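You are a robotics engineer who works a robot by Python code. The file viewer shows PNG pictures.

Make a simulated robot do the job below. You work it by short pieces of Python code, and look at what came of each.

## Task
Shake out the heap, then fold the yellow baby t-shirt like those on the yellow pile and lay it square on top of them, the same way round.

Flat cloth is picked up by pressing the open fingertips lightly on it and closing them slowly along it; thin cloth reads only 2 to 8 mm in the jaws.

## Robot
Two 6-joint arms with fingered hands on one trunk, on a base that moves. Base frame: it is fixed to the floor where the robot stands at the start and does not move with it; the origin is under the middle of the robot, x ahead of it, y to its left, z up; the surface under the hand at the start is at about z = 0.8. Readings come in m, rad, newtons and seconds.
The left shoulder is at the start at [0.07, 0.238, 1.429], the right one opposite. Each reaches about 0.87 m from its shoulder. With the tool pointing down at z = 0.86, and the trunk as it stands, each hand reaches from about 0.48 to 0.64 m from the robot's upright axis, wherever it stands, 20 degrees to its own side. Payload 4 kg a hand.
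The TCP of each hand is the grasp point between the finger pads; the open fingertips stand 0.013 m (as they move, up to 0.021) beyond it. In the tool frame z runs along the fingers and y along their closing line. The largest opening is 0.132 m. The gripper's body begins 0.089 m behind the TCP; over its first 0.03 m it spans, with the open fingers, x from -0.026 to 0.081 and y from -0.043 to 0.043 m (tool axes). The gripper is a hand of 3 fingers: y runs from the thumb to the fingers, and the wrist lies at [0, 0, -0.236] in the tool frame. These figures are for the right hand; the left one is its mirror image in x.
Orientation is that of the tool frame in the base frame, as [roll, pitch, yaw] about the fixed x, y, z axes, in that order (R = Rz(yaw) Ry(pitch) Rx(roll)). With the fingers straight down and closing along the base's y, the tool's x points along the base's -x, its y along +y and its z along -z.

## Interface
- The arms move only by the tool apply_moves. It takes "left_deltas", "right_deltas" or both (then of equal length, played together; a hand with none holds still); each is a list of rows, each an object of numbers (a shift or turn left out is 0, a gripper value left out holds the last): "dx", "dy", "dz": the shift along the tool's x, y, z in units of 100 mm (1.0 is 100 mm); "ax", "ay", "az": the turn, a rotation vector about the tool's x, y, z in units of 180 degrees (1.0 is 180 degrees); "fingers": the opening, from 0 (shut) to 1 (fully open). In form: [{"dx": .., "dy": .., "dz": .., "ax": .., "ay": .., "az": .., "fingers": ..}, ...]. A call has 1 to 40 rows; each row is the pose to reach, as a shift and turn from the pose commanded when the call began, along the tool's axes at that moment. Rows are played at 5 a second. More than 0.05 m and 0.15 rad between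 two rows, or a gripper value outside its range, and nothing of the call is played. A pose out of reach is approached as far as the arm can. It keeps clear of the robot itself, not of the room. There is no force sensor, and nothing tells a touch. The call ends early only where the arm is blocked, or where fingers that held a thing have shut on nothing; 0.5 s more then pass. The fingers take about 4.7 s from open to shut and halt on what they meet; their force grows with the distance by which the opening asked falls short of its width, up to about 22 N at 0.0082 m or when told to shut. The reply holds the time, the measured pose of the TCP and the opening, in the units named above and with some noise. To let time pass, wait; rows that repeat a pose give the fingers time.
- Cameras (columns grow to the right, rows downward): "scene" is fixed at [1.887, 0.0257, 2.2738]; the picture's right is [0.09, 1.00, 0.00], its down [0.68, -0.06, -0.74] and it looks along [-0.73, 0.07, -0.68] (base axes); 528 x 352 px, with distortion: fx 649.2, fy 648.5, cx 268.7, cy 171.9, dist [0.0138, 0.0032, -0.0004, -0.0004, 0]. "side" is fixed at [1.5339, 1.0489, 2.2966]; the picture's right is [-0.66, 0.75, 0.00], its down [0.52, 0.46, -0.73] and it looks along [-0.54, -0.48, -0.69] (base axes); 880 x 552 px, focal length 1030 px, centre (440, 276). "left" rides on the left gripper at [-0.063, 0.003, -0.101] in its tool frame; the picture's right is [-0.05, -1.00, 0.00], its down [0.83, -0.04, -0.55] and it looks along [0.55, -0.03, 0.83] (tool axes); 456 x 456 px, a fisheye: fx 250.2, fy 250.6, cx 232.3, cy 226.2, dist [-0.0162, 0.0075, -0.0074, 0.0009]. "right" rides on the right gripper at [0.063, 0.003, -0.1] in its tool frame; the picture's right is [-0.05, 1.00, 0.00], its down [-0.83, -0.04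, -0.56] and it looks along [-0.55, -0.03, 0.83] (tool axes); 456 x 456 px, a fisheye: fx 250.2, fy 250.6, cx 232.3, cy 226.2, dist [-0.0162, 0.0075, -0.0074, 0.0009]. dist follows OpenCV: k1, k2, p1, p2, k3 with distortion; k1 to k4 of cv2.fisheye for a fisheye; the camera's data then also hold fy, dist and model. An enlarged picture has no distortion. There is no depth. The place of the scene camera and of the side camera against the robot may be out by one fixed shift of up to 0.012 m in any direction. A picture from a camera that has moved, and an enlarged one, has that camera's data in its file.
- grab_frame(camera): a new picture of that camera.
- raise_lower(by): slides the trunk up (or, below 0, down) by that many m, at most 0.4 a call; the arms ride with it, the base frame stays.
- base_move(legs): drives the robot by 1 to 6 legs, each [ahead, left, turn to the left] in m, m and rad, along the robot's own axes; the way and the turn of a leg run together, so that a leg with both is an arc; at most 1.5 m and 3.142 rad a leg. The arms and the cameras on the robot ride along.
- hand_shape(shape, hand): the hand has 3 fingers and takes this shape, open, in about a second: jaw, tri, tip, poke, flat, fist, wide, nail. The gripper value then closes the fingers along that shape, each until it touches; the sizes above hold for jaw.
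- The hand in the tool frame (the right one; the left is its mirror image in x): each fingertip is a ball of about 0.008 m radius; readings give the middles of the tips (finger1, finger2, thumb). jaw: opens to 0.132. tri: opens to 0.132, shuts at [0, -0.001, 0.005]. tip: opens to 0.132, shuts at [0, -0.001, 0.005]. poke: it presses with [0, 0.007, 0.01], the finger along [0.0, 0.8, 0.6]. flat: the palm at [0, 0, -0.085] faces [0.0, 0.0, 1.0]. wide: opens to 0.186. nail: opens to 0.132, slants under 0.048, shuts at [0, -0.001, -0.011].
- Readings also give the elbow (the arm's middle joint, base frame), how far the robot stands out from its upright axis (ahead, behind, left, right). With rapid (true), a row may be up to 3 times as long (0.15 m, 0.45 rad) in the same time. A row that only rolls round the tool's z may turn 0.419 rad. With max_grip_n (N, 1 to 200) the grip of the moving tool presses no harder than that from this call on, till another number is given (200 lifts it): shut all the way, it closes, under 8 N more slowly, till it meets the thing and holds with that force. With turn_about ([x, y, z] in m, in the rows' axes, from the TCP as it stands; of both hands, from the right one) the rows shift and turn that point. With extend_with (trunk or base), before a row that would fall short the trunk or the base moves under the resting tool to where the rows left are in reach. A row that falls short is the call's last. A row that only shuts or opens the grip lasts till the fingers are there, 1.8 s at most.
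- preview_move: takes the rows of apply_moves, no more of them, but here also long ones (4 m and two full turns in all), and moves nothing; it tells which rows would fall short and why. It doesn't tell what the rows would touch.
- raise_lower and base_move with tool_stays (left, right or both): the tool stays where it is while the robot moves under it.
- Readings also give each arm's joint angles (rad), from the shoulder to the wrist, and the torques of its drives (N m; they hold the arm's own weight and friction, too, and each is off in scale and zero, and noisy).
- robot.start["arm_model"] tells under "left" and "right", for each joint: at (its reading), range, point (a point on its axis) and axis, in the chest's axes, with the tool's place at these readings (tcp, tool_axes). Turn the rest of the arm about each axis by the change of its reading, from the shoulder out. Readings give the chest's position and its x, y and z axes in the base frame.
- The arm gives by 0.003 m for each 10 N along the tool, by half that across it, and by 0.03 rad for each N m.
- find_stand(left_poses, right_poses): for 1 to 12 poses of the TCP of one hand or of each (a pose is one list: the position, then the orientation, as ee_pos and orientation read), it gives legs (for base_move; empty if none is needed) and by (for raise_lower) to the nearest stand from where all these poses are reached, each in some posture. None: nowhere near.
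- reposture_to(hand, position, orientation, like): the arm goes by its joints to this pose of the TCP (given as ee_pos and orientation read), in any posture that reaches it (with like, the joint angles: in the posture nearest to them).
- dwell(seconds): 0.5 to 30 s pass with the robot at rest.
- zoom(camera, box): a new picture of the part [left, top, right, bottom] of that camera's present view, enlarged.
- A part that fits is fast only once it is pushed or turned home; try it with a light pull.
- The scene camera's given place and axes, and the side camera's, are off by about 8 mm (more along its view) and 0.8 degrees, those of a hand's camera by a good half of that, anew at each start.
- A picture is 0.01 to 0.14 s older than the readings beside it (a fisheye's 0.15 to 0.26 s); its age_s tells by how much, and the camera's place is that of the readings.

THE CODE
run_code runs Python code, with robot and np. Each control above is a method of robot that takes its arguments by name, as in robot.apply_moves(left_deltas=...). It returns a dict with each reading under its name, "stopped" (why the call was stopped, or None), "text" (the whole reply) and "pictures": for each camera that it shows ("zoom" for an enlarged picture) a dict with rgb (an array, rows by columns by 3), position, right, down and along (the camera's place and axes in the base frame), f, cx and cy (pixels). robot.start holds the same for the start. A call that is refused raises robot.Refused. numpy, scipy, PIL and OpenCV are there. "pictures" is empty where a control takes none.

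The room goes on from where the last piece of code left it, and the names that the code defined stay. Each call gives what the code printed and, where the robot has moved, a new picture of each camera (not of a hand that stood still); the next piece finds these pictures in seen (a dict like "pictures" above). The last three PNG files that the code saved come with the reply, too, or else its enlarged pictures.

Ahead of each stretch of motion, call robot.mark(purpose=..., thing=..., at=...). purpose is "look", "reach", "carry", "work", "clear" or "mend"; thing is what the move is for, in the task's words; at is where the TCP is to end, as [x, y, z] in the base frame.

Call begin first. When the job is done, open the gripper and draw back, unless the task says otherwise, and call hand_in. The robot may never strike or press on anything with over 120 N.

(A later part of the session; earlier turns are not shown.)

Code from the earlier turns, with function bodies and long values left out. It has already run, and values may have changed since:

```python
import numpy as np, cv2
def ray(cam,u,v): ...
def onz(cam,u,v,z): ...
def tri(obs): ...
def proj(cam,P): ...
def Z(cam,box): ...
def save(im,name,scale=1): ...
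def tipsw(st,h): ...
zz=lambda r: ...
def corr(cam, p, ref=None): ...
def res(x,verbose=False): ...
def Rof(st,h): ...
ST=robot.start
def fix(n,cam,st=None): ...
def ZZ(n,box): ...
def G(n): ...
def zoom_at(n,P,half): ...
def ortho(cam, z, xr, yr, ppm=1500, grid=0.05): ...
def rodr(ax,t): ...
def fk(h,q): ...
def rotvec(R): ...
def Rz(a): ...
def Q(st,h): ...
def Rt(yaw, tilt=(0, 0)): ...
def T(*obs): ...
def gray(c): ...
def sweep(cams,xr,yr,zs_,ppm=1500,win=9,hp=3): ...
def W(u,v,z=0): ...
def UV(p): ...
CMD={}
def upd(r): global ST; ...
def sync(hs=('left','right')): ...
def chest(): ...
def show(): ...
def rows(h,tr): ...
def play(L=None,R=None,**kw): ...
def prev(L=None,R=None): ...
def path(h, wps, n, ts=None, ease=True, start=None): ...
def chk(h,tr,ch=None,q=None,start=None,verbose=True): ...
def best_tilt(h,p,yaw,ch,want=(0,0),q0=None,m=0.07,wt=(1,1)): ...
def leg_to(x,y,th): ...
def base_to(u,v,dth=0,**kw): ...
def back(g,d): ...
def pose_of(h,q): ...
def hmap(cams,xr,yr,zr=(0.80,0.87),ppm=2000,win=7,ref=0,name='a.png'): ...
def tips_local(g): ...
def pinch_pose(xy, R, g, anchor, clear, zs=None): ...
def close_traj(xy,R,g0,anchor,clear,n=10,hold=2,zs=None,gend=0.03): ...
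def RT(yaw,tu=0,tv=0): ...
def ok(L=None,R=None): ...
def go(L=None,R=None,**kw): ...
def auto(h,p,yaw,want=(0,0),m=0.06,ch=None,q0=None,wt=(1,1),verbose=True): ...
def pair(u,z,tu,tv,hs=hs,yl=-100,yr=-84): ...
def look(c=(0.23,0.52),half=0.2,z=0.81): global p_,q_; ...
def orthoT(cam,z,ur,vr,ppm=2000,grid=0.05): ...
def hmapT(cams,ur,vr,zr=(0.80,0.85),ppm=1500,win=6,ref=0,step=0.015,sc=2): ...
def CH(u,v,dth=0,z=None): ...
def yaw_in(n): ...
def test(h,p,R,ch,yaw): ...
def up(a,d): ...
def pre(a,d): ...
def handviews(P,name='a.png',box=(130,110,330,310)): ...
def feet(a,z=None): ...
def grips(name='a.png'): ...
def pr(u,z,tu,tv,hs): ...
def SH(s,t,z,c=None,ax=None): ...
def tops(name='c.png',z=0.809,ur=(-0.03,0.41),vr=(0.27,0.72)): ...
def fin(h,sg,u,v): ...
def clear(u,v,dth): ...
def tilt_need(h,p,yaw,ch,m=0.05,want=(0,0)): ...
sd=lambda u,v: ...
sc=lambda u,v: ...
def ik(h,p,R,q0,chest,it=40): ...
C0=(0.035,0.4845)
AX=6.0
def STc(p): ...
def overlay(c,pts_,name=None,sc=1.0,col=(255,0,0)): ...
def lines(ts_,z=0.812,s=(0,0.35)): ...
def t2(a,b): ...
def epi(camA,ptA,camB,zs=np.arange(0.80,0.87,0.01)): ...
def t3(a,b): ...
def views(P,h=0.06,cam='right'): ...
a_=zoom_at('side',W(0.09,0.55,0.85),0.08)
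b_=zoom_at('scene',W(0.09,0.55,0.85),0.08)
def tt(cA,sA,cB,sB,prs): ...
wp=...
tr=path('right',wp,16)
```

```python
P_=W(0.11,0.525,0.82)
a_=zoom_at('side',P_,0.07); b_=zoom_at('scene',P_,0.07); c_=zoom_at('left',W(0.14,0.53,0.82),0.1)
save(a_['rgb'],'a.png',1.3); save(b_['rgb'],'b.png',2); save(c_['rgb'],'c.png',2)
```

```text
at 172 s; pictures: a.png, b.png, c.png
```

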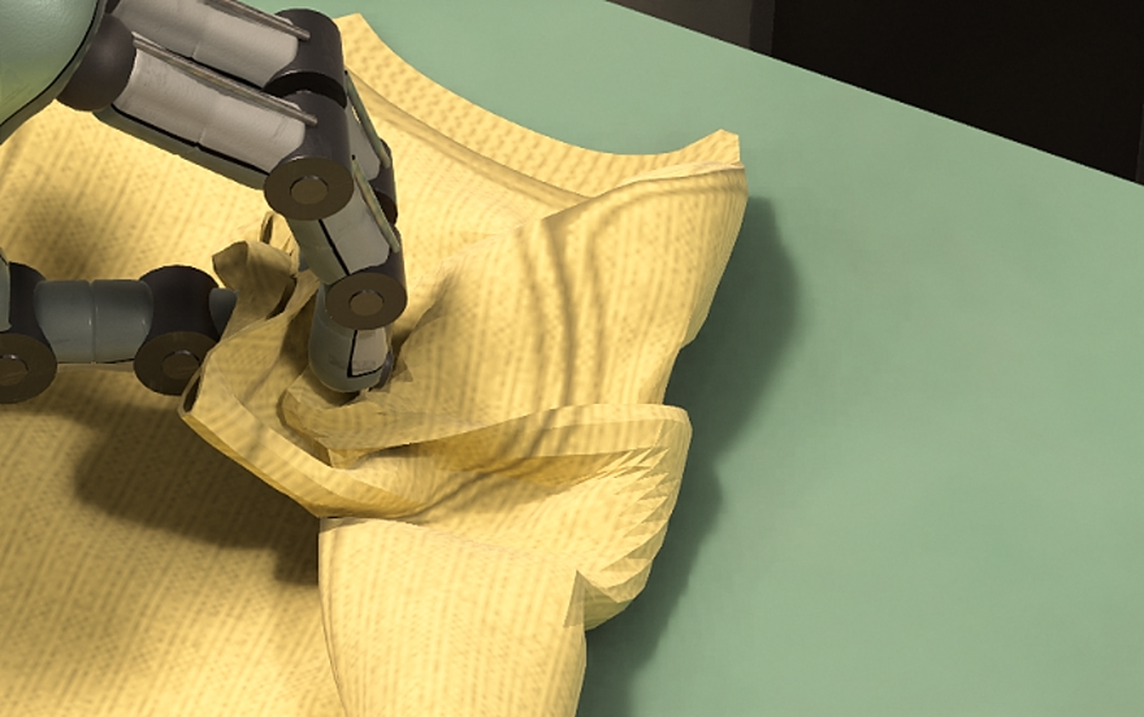

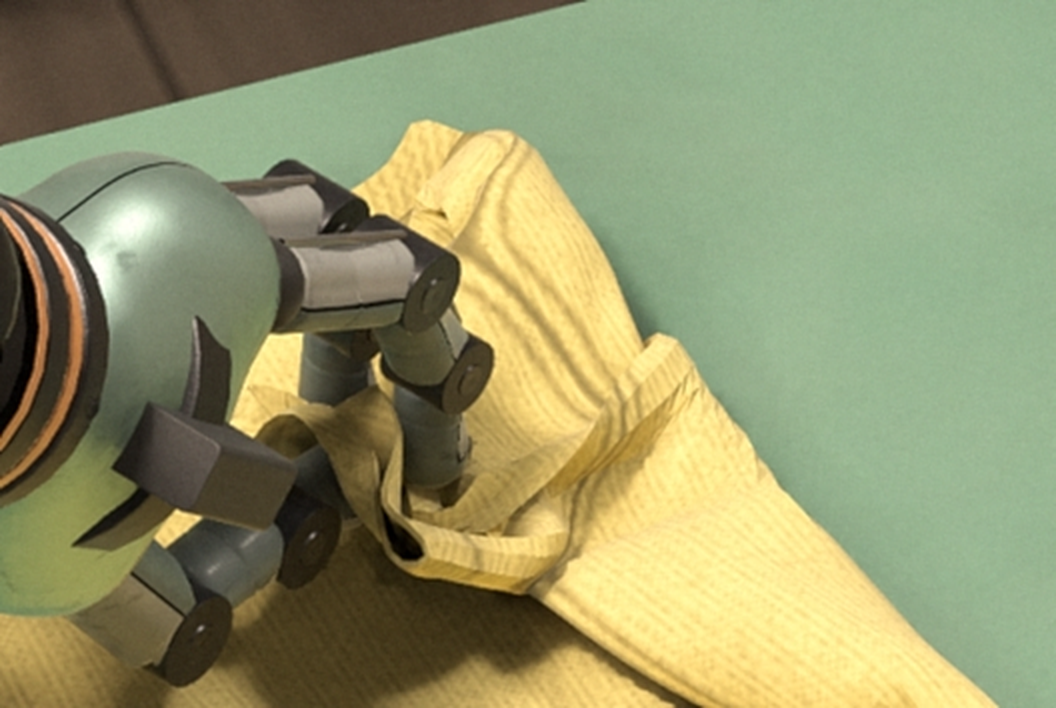

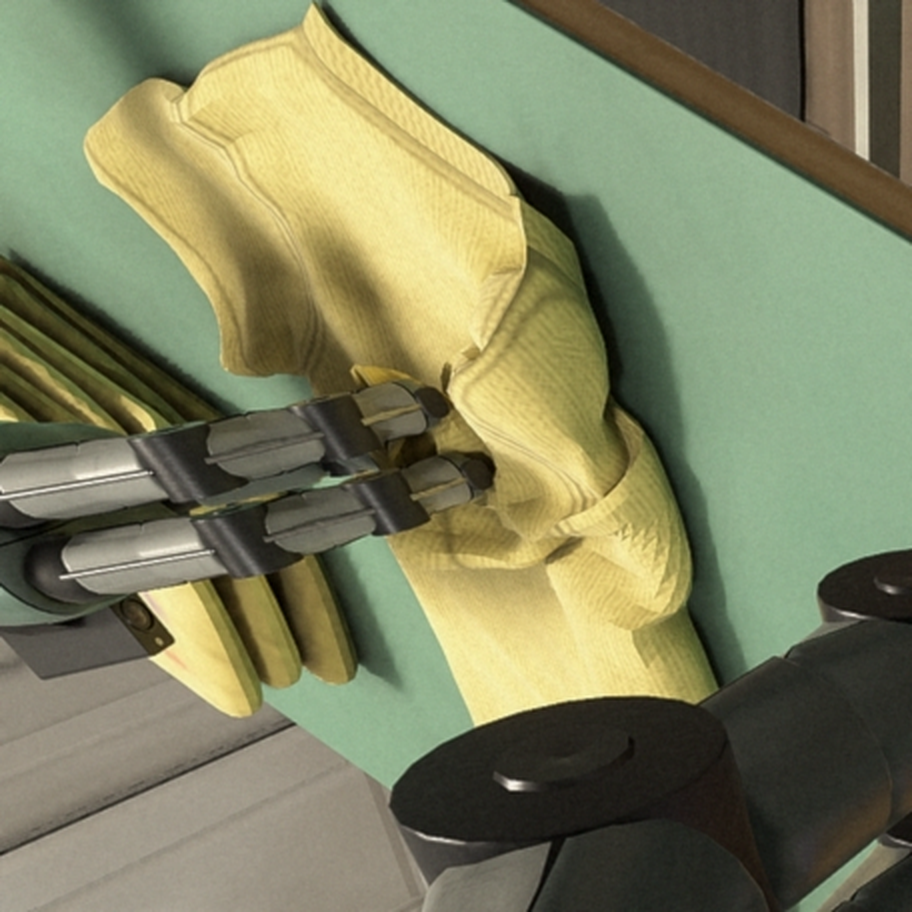

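```python
_=tt(a_,1.3,b_,2,[((535,225),(455,245)),((740,170),(505,132)),((725,130),(420,122)),((320,520),(530,593)),((685,410),(662,337))])
for p in [SH(0.105,0.11,0.89),SH(0.105,0.135,0.872),SH(0.105,0.15,0.85)]:
    print(tilt_need('right',p,15,chest(),want=(-10,0)), tilt_need('right',p,15,CH(-0.344,0.456,42),want=(-10,0)))
```

```text
(535, 225) (455, 245) uv [0.0999 0.5122 0.8442] st [0.0674 0.0207 0.8442] [1.5 1.5]
(740, 170) (505, 132) uv [0.0587 0.5378 0.8318] st [0.0291 0.0505 0.8318] [0.2 0.2]
(725, 130) (420, 122) uv [0.0397 0.5265 0.8212] st [0.0091 0.0413 0.8212] [0.3 0.3]
(320, 520) (530, 593) uv [0.1727 0.5005 0.8223] st [0.1386 0.0015 0.8223] [0. 0.]
(685, 410) (662, 337) uv [0.1133 0.5508 0.8203] st [0.0848 0.0578 0.8203] [0.1 0.1]
(array([-12.,  12.]), np.float64(0.05), np.float64(0.0)) (array([-4.,  6.]), np.float64(0.05), np.float64(0.0))
(array([-20.,   7.]), np.float64(0.05), np.float64(0.0)) (array([-8.,  2.]), np.float64(0.05), np.float64(0.0))
(array([-22.,   2.]), np.float64(0.05), np.float64(0.0)) (array([-10.,  -0.]), np.float64(0.08), np.float64(0.0))
at 172 s; pictures: none, as the robot has not moved
```

```python
wp=[(SH(0.102,0.012,0.872),RT(27,-20,28),None),(SH(0.104,0.07,0.892),RT(20,-15,14),None),(SH(0.106,0.14,0.868),RT(15,-21,7),None)]
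tr=path('right',wp,18)
robot.mark(purpose='mend',thing='left shoulder of the yellow t-shirt',at=wp[-1][0].tolist())
go(R=tr)
look((0.2,0.53),0.2,0.82); cr=G('right'); save(cr['rgb'],'c.png',1.9)
```

```text
right n 18 step 0.014 rot 0.063 dq 0.13 margin 0.01 (12, 4) err 0.0000 bad [] q [ 0.44 -0.15  1.28  0.19 -1.94 -1.13]
left [0.1837 0.4168 0.9255] uv [-0.059   0.82    0.9255] err mm [-0.5  0.7 -0.2] rot 0.2 w 0.0312 q [ 0.13  0.07  1.9   0.58 -1.97 -1.58]
right [0.4095 0.2883 0.8675] uv [0.1249 0.6365 0.8675] err mm [-1.3  1.4 -0.5] rot 0.3 w 0.0056 q [ 0.43 -0.16  1.31  0.19 -1.95 -1.13]
t 175.6 base [0.0048, -0.0094, 0.843] [-0.344   0.4562] chest z 1.3403
at 176 s; pictures: scene, right, side, a.png, b.png, c.png
```

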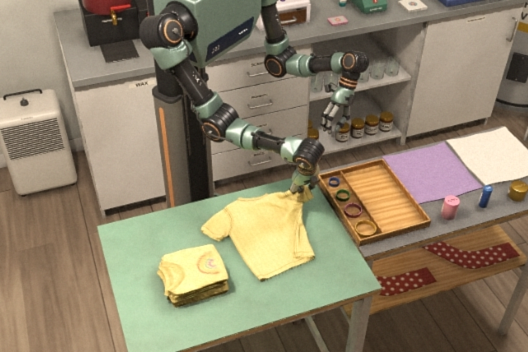

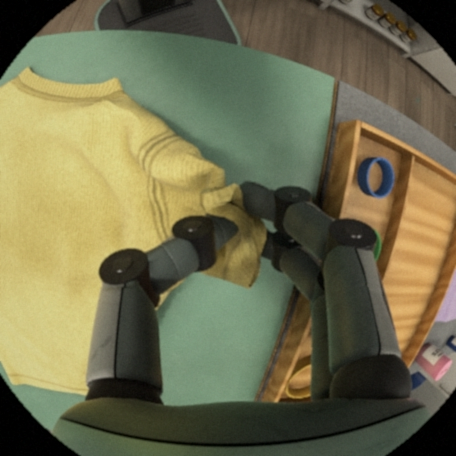

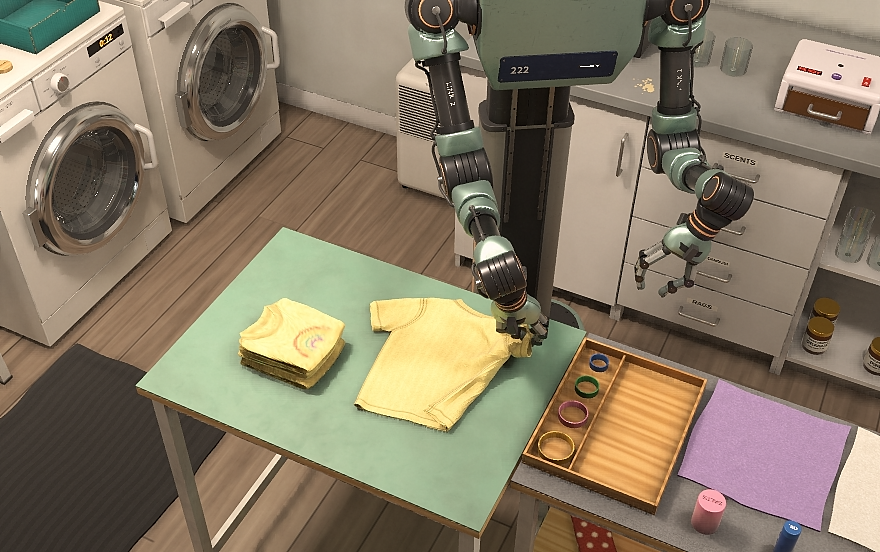

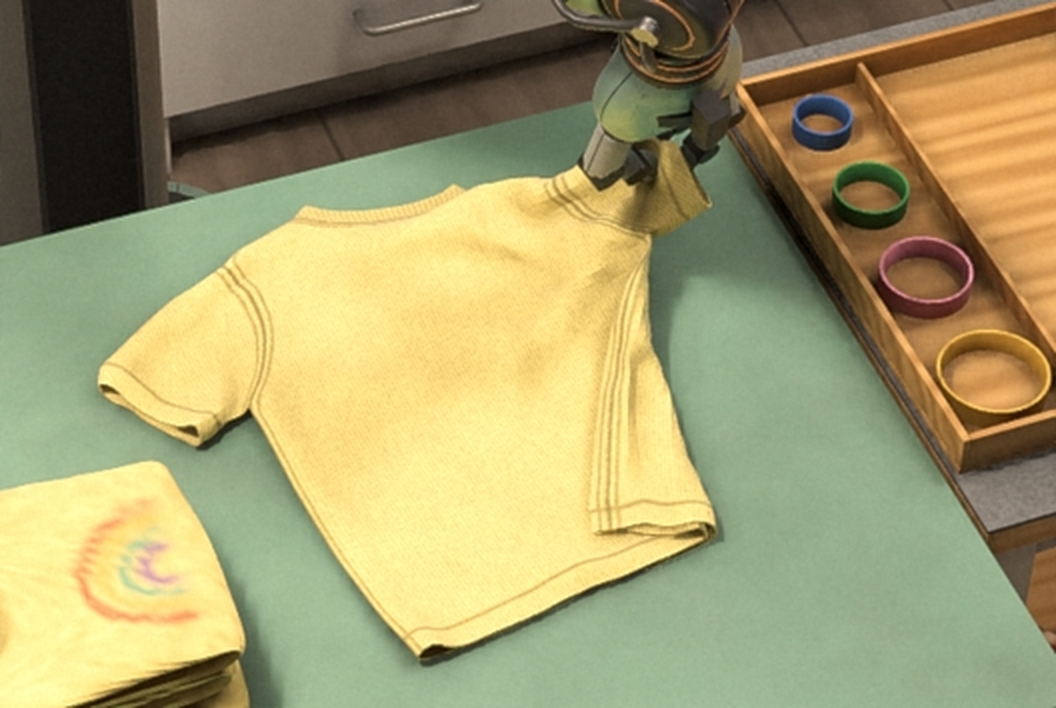

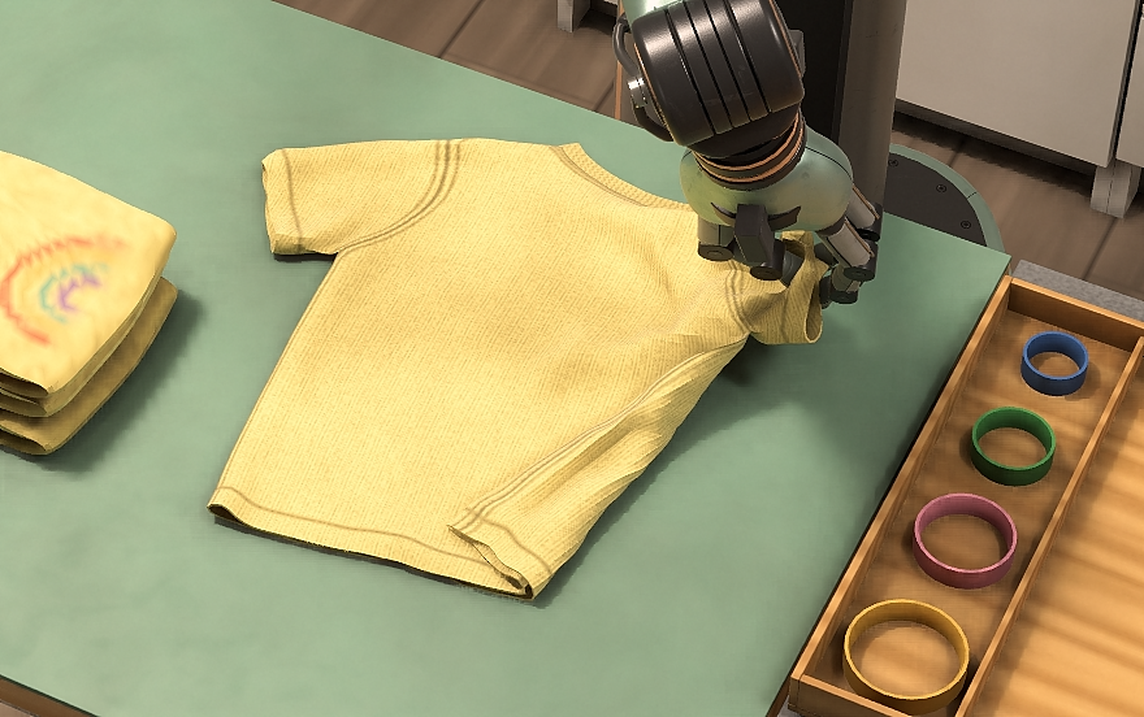

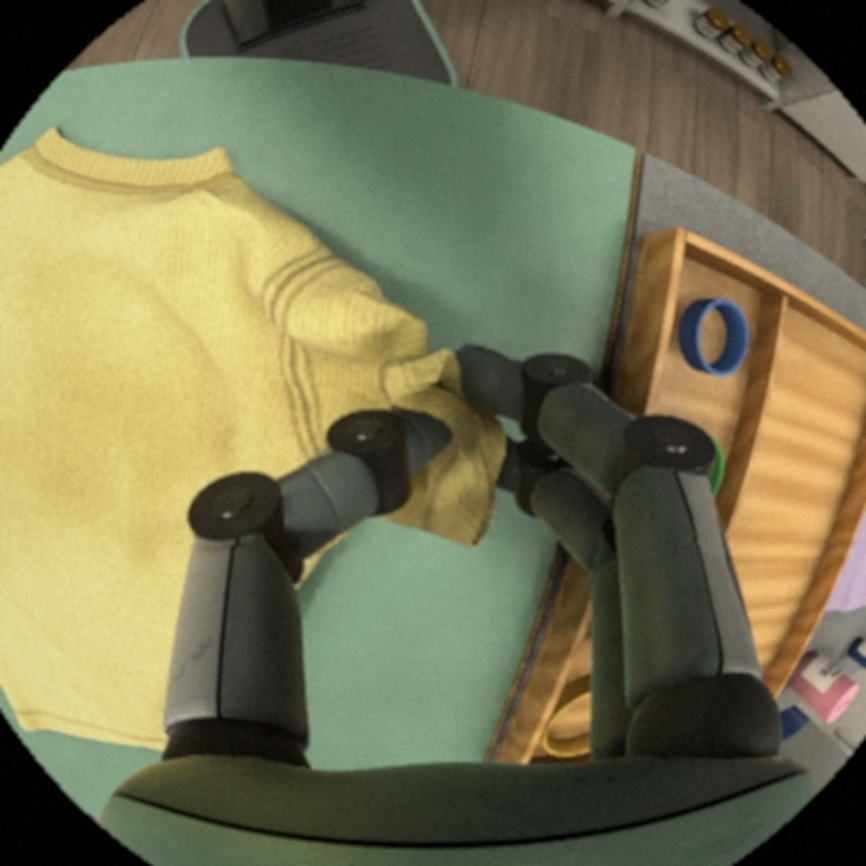

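```python
tops(vr=(0.27,0.72))
```

```text
at 176 s; pictures: c.png
```

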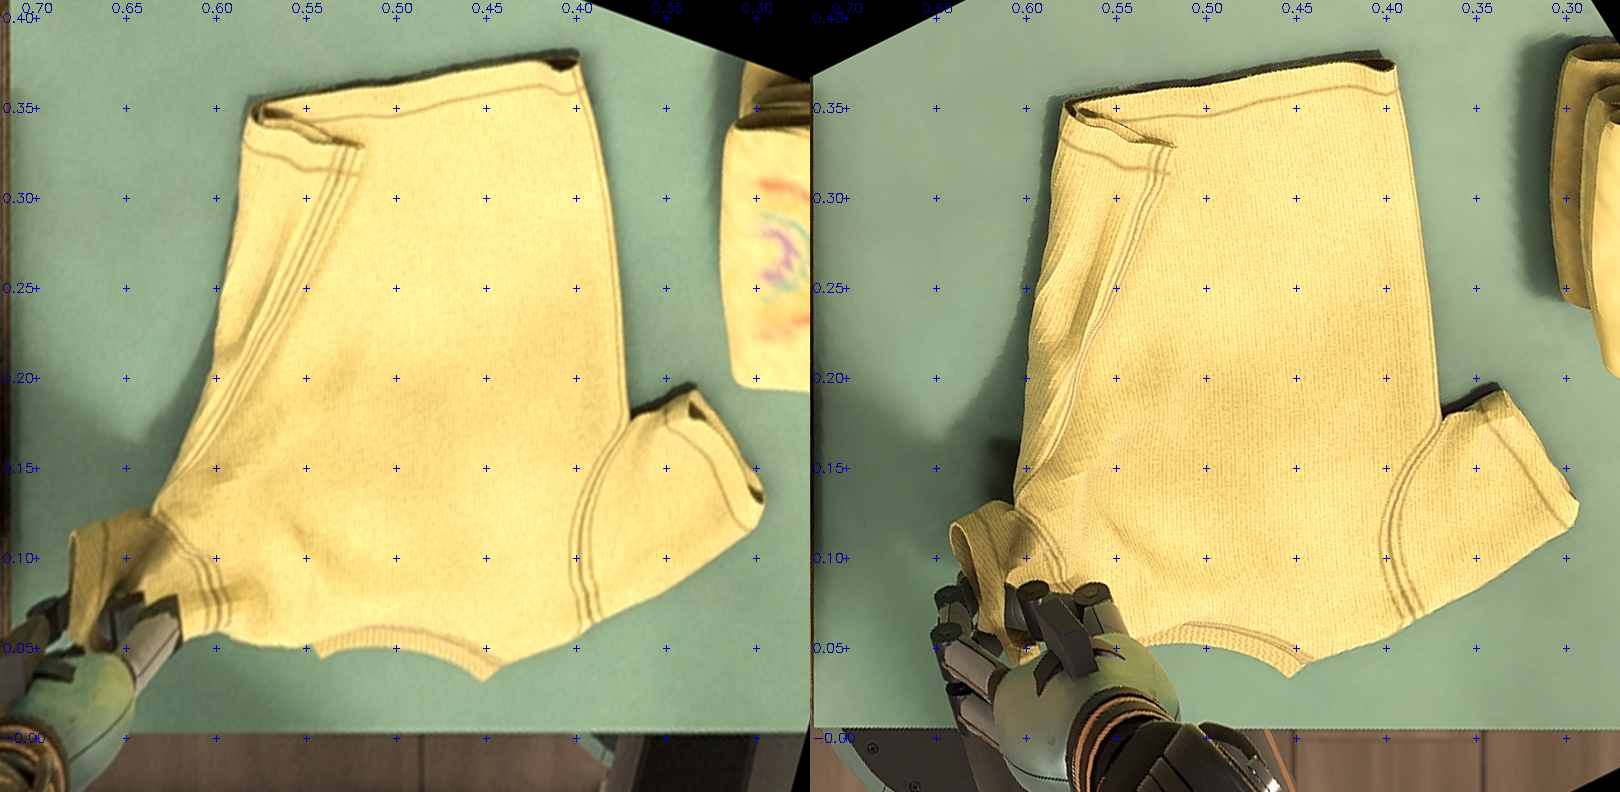

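```python
C0=(0.036,0.4935); AX=5.0
print(STc(CMD['right'][0]))
wp=[(SH(0.092,0.128,0.846),RT(15,-19,8),None),(SH(0.090,0.095,0.848),RT(17,-16,18),None),(SH(0.090,0.06,0.853),RT(20,-16,28),None)]
tr=path('right',wp,12)
robot.mark(purpose='work',thing='left side and sleeve of the yellow t-shirt',at=SH(0.094,-0.006,0.83).tolist())
go(R=tr)
look((0.17,0.53),0.17,0.82); c_=zoom_at('left',W(0.14,0.55,0.82),0.12); save(c_['rgb'],'c.png',1.9)
```

```text
[0.1018 0.133  0.868 ]
right n 12 step 0.013 rot 0.061 dq 0.09 margin 0.03 (3, 1) err 0.0001 bad [] q [ 0.07  0.16  1.67  0.72 -1.68 -1.25]
left [0.1842 0.4164 0.9256] uv [-0.0586  0.8195  0.9256] err mm [ 0.   0.3 -0.1] rot 0.2 w 0.0312 q [ 0.13  0.07  1.9   0.58 -1.97 -1.58]
right [0.4242 0.215  0.8536] uv [0.1197 0.5619 0.8536] err mm [-0.9  0.6  0.6] rot 0.3 w 0.0056 q [ 0.07  0.16  1.69  0.72 -1.68 -1.25]
t 178.5 base [0.0048, -0.0094, 0.843] [-0.344   0.4562] chest z 1.3403
at 179 s; pictures: scene, right, side, a.png, b.png, c.png
```

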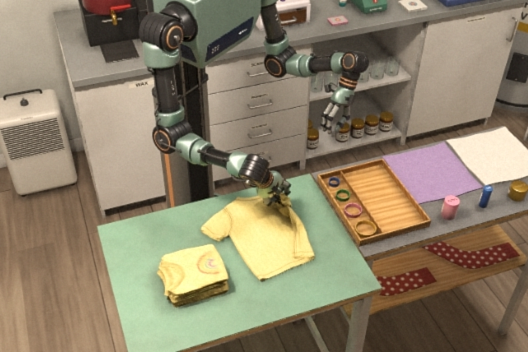

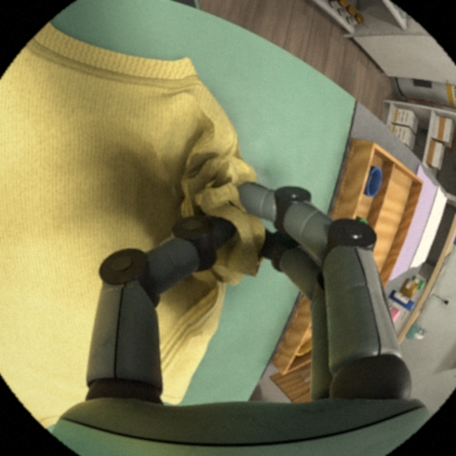

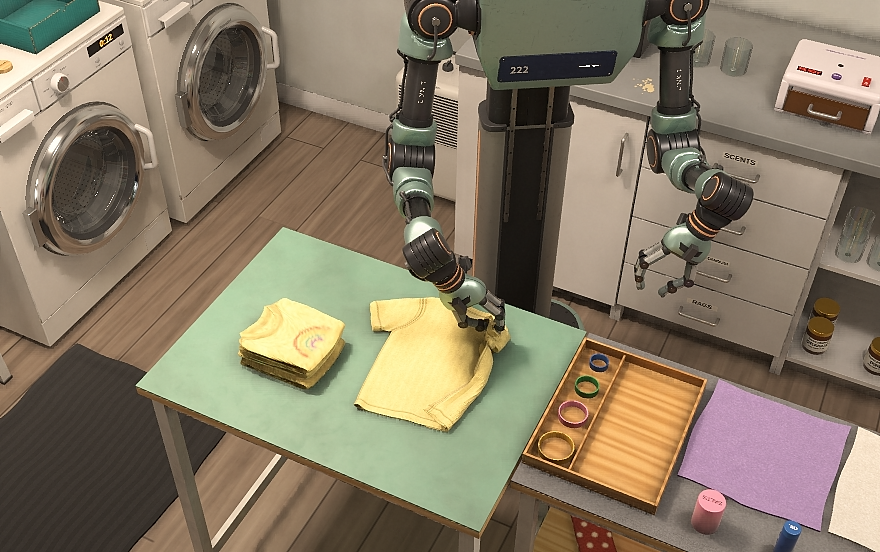

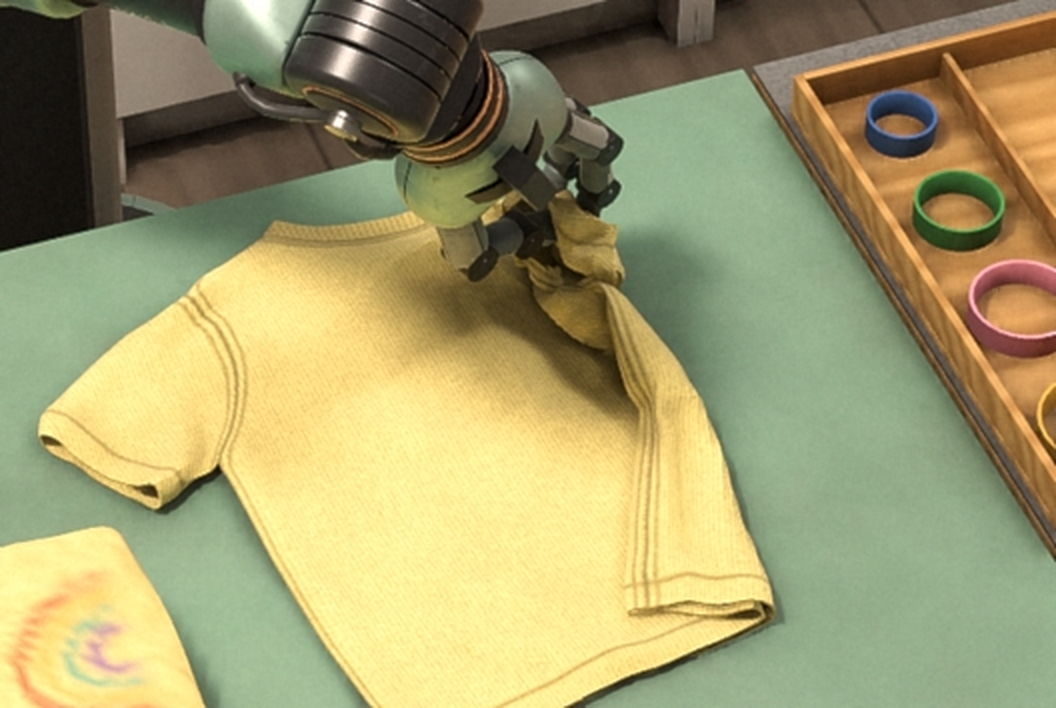

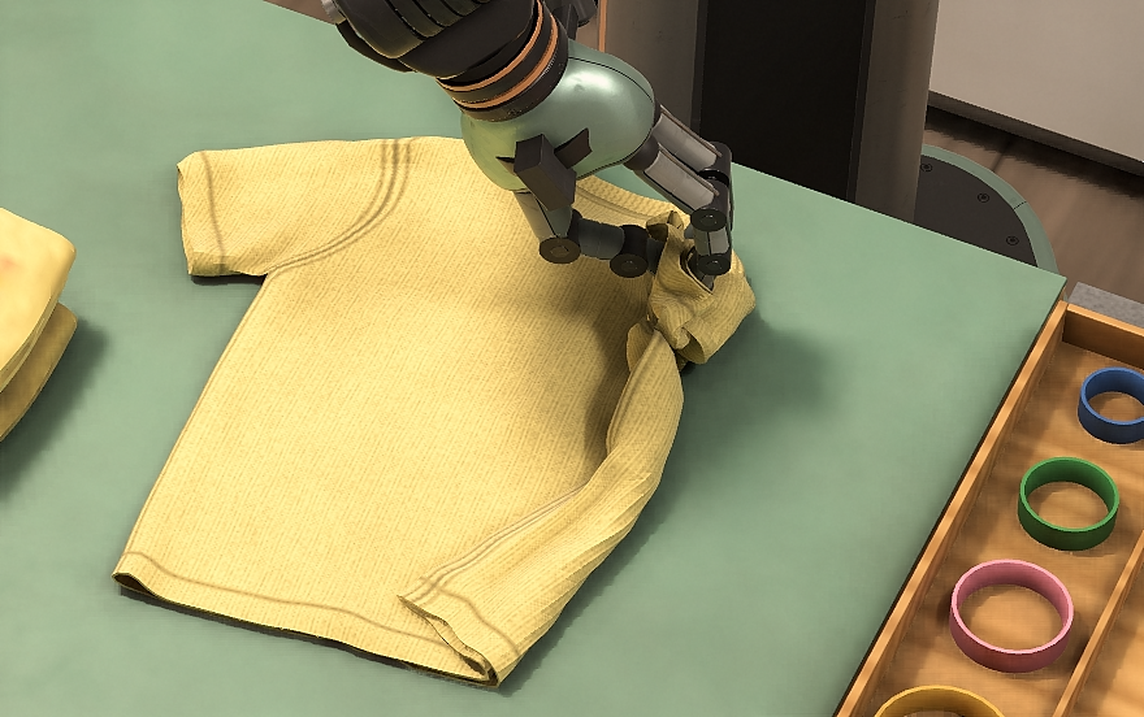

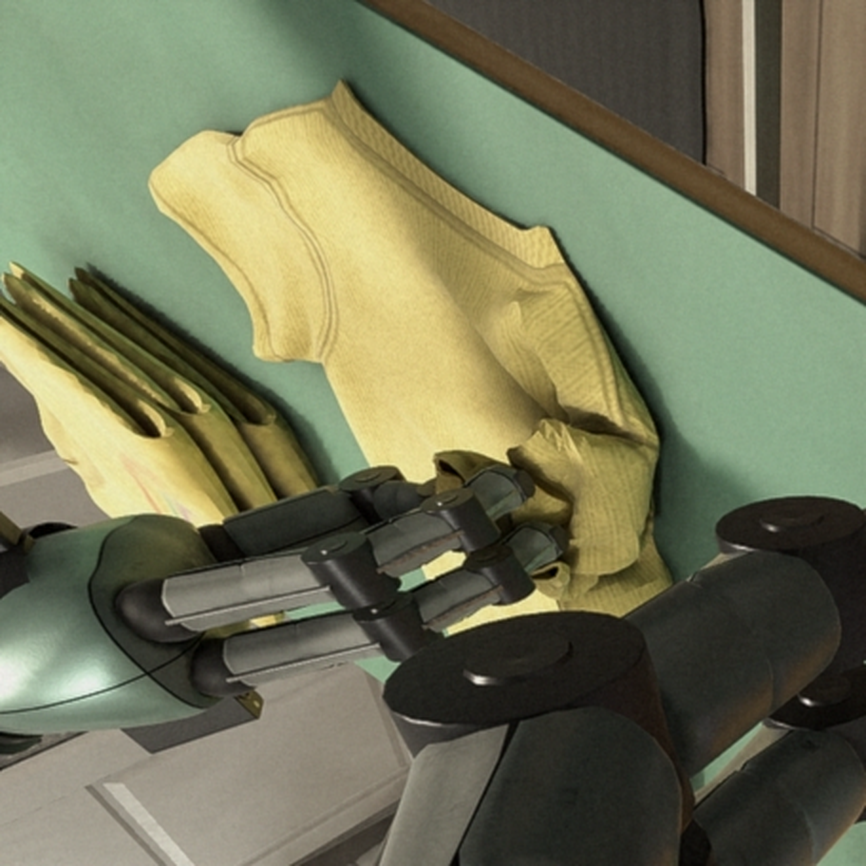

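```python
wp=[(SH(0.088,0.025,0.853),RT(23,-18,35),None),(SH(0.087,-0.008,0.838),RT(26,-20,40),None)]
tr=path('right',wp,9)
go(R=tr)
look((0.17,0.52),0.17,0.82); c_=zoom_at('left',W(0.14,0.55,0.82),0.12); save(c_['rgb'],'c.png',1.9)
```

```text
right n 9 step 0.010 rot 0.039 dq 0.08 margin 0.34 (0, 4) err 0.0000 bad [] q [-0.07  0.44  1.59  1.22 -1.45 -1.51]
left [0.1844 0.4164 0.9257] uv [-0.0584  0.8195  0.9257] err mm [0.2 0.3 0. ] rot 0.0 w 0.0312 q [ 0.13  0.07  1.9   0.57 -1.97 -1.58]
right [0.4457 0.1501 0.8379] uv [0.1233 0.4936 0.8379] err mm [-0.2  0.5 -0.1] rot 0.2 w 0.0056 q [-0.08  0.45  1.6   1.23 -1.45 -1.51]
t 180.7 base [0.0048, -0.0094, 0.843] [-0.344   0.4562] chest z 1.3403
at 181 s; pictures: scene, right, side, a.png, b.png, c.png
```

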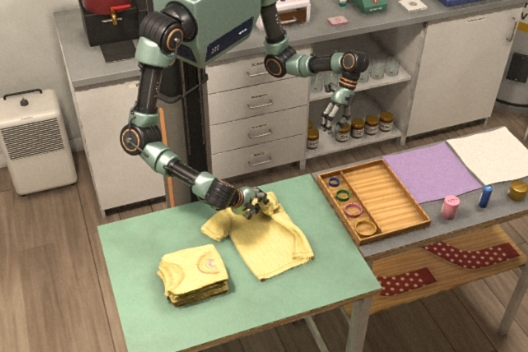

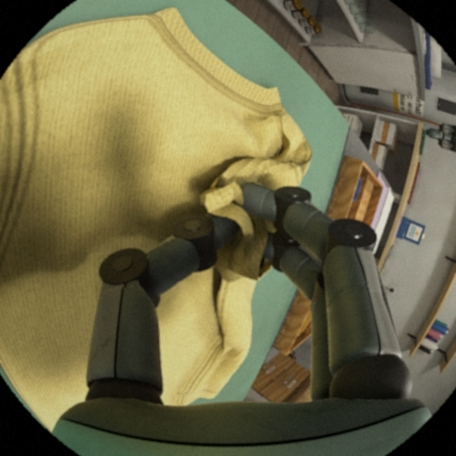

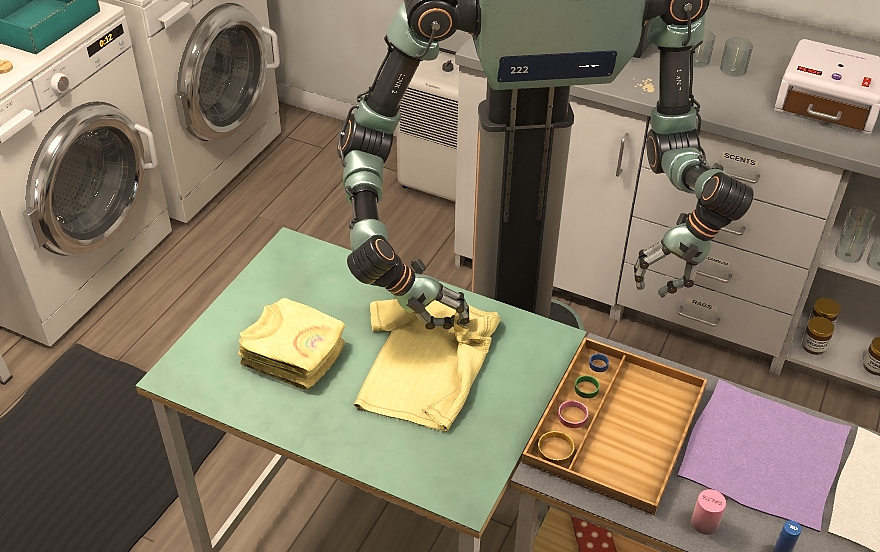

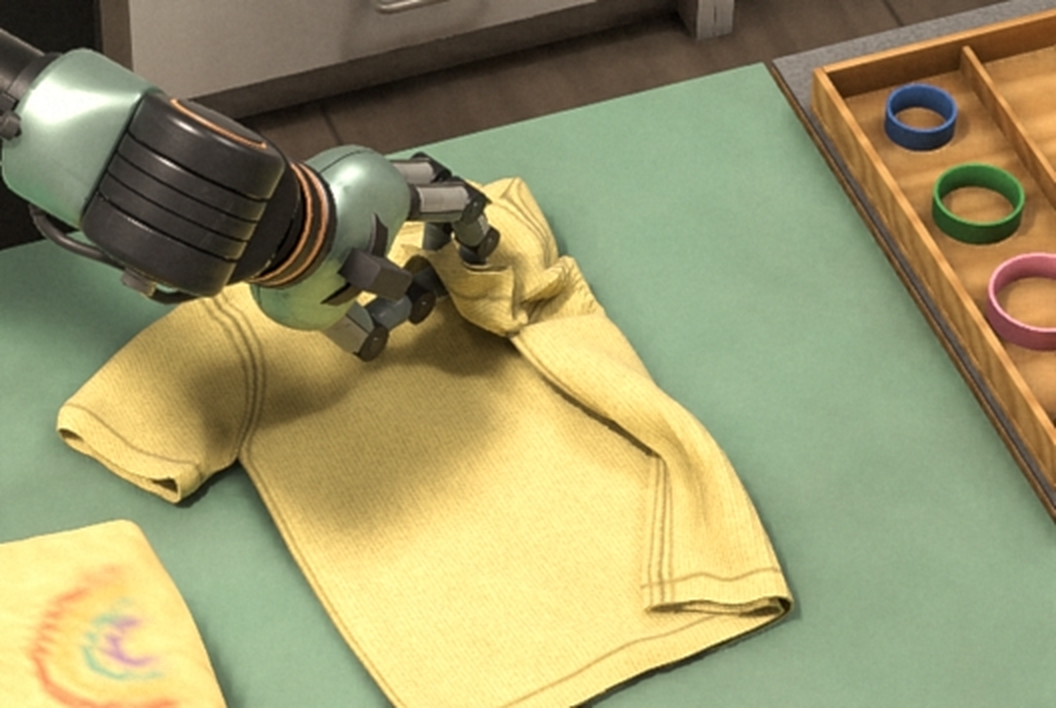

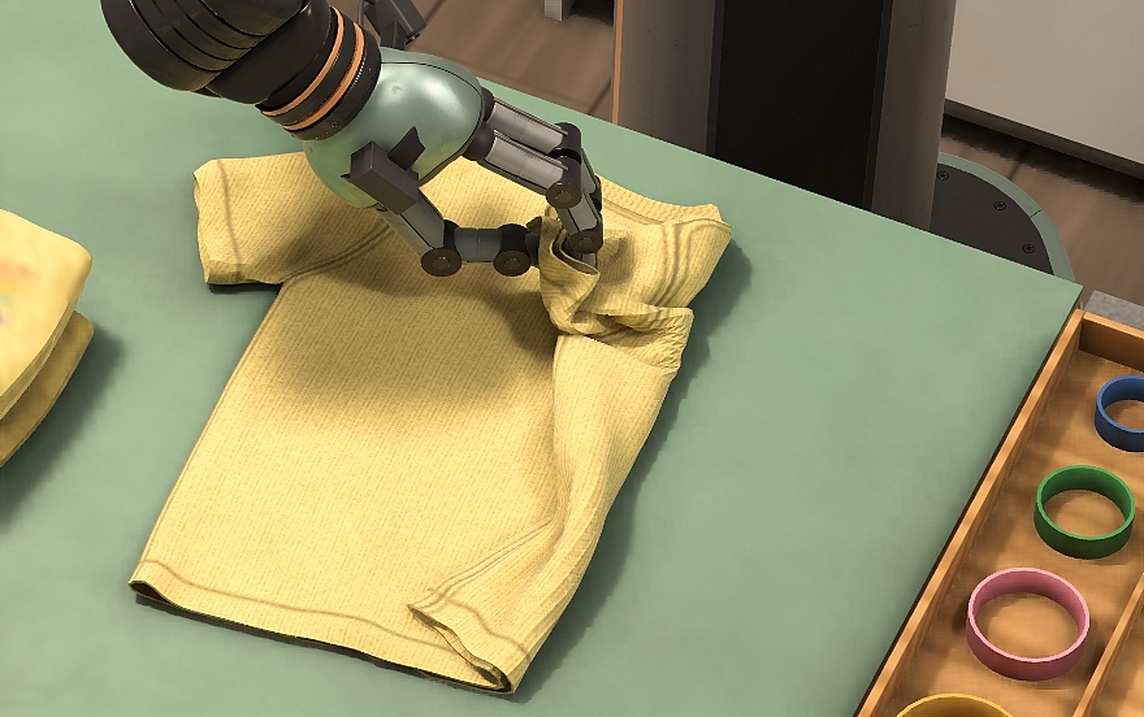

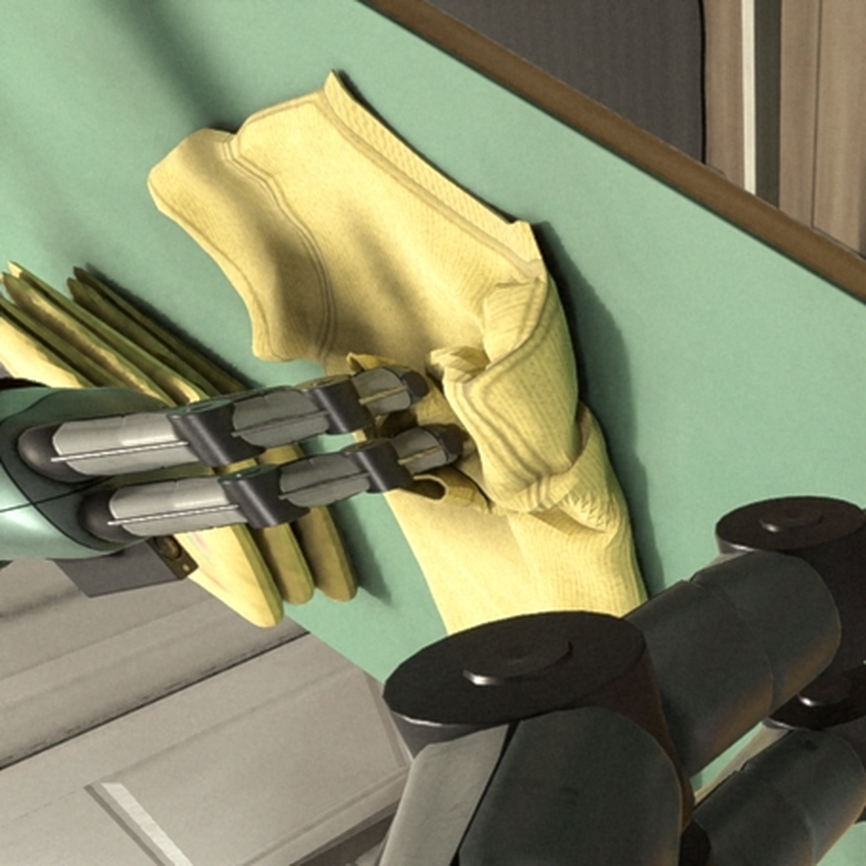

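```python
tdir=SH(0,1,0)-SH(0,0,0); sdir=SH(1,0,0)-SH(0,0,0); ez=np.array([0,0,1.])
p0,R0=CMD['right']
R1=RT(26,-20,44)
pa=SH(0.087,-0.012,0.829)
back=-(0.42*sdir*-1+0.9*tdir)   # along the sleeve, away from the crease
tr=path('right',[(pa,R1,None)],3)
tr+=[(pa+ez*0.001*k,R1,0.035*k) for k in (1,2,3,4)]
tr+=path('right',[(pa+0.035*back+ez*0.003,R1,0.16),(pa+0.06*back+ez*0.03,R1,0.22),(pa+0.065*back+ez*0.07,RT(20,-12,35),0.25)],12,ts=[0.4,0.72,1],start=tr[-1])
robot.mark(purpose='clear',thing='left sleeve of the yellow t-shirt',at=tr[-1][0].tolist())
go(R=tr)
look((0.17,0.52),0.17,0.82); c_=zoom_at('left',W(0.14,0.55,0.82),0.12); save(c_['rgb'],'c.png',1.9)
```

```text
right n 19 step 0.014 rot 0.065 dq 0.11 margin 0.57 (0, 4) err 0.0002 bad [] q [-0.18  0.76  1.82  1.35 -1.33 -1.24]
left [0.1844 0.4162 0.9257] uv [-0.0585  0.8193  0.9257] err mm [0.2 0.1 0. ] rot 0.0 w 0.0312 q [ 0.13  0.07  1.9   0.57 -1.97 -1.58]
right [0.4927 0.1009 0.8992] uv [0.1557 0.4338 0.8992] err mm [-0.4  0.5  0.2] rot 0.4 w 0.0312 q [-0.19  0.78  1.83  1.37 -1.31 -1.24]
t 185.6 base [0.0048, -0.0094, 0.843] [-0.344   0.4562] chest z 1.3403
at 186 s; pictures: scene, right, side, a.png, b.png, c.png
```

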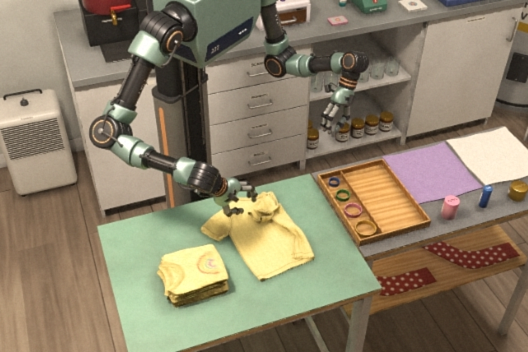

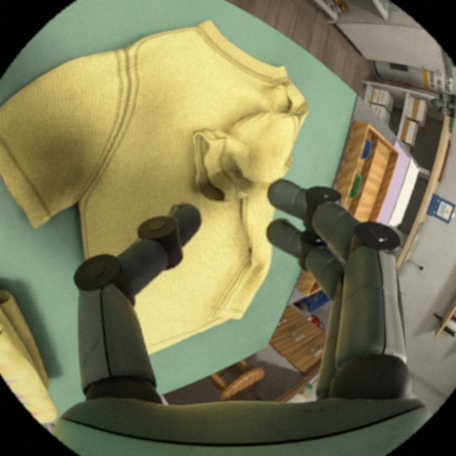

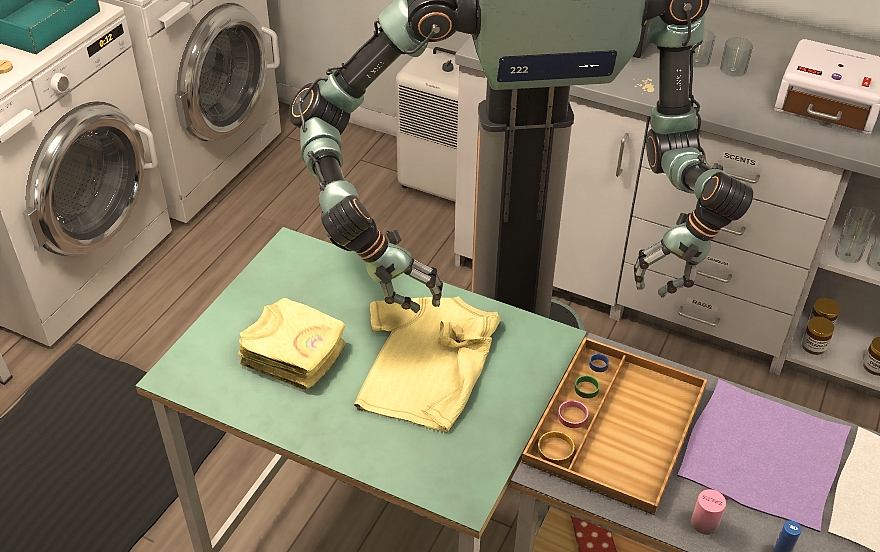

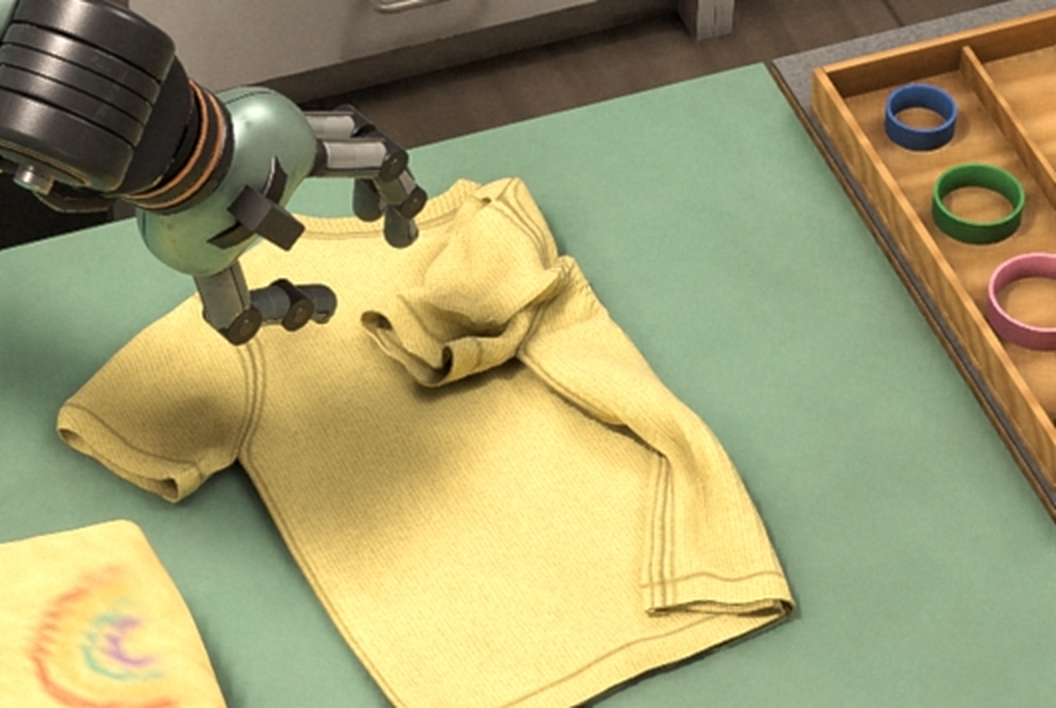

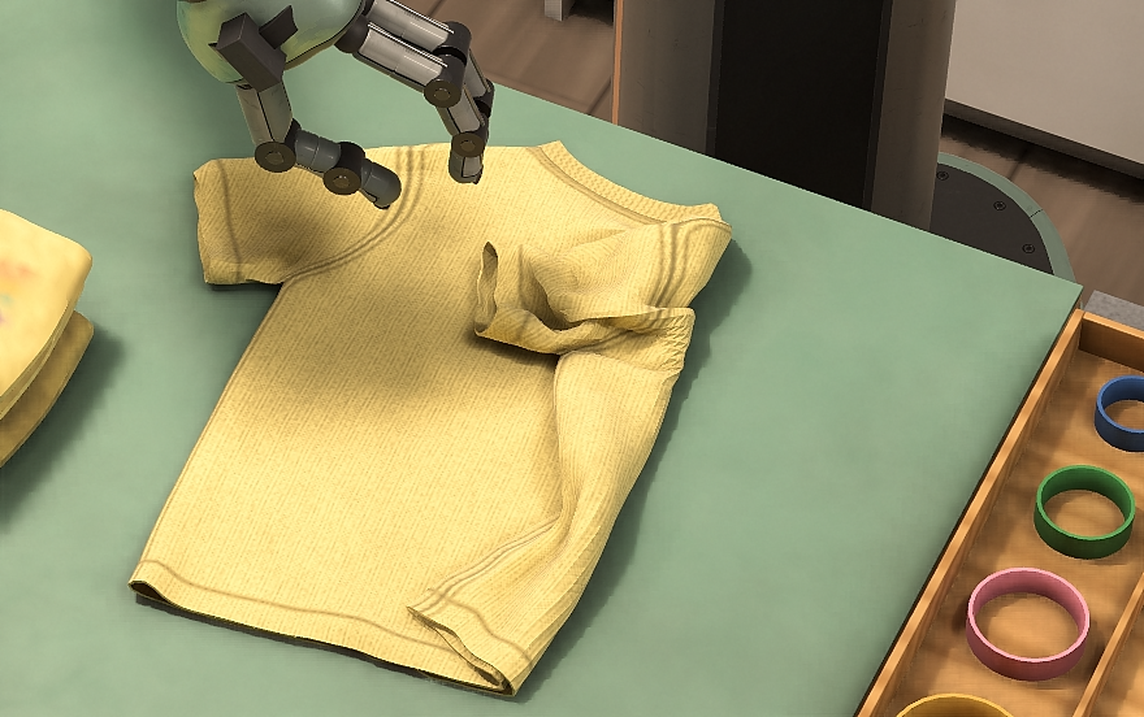

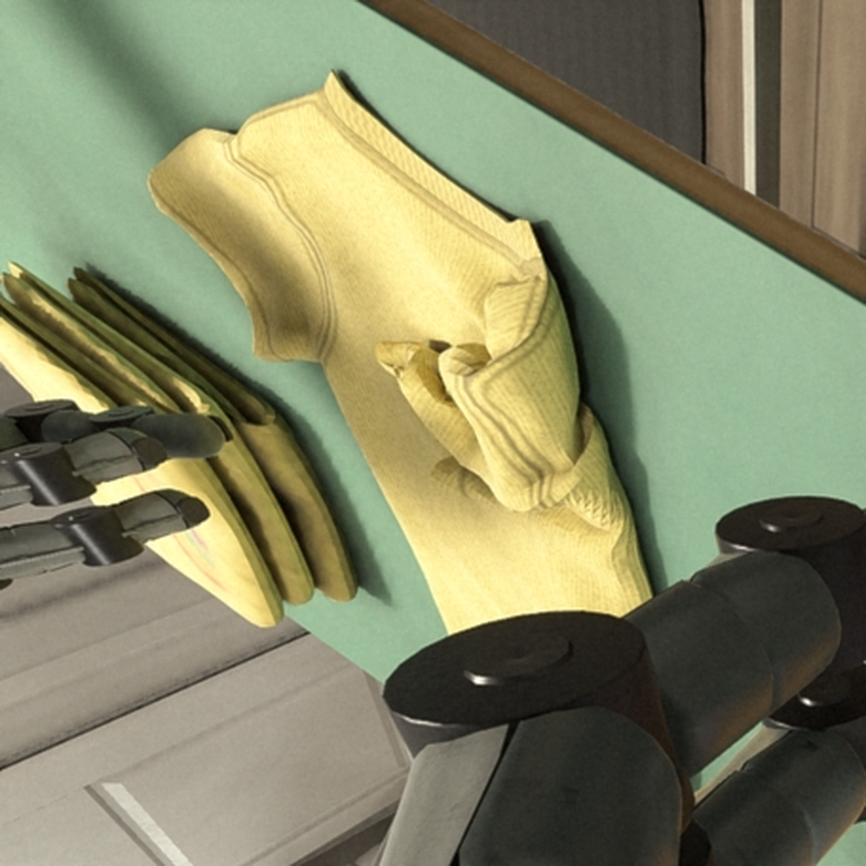

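```python
tops()
P_=W(0.11,0.515,0.82)
a_=zoom_at('side',P_,0.085); b_=zoom_at('scene',P_,0.085); c_=zoom_at('right',P_,0.08)
save(hmapT([a_,b_],(0.02,0.22),(0.43,0.59),zr=(0.80,0.86),ppm=1800,win=7,step=0.015,sc=3),'a.png',1); save(c_['rgb'],'b.png',2)
```

```text
at 186 s; pictures: c.png, a.png, b.png
```

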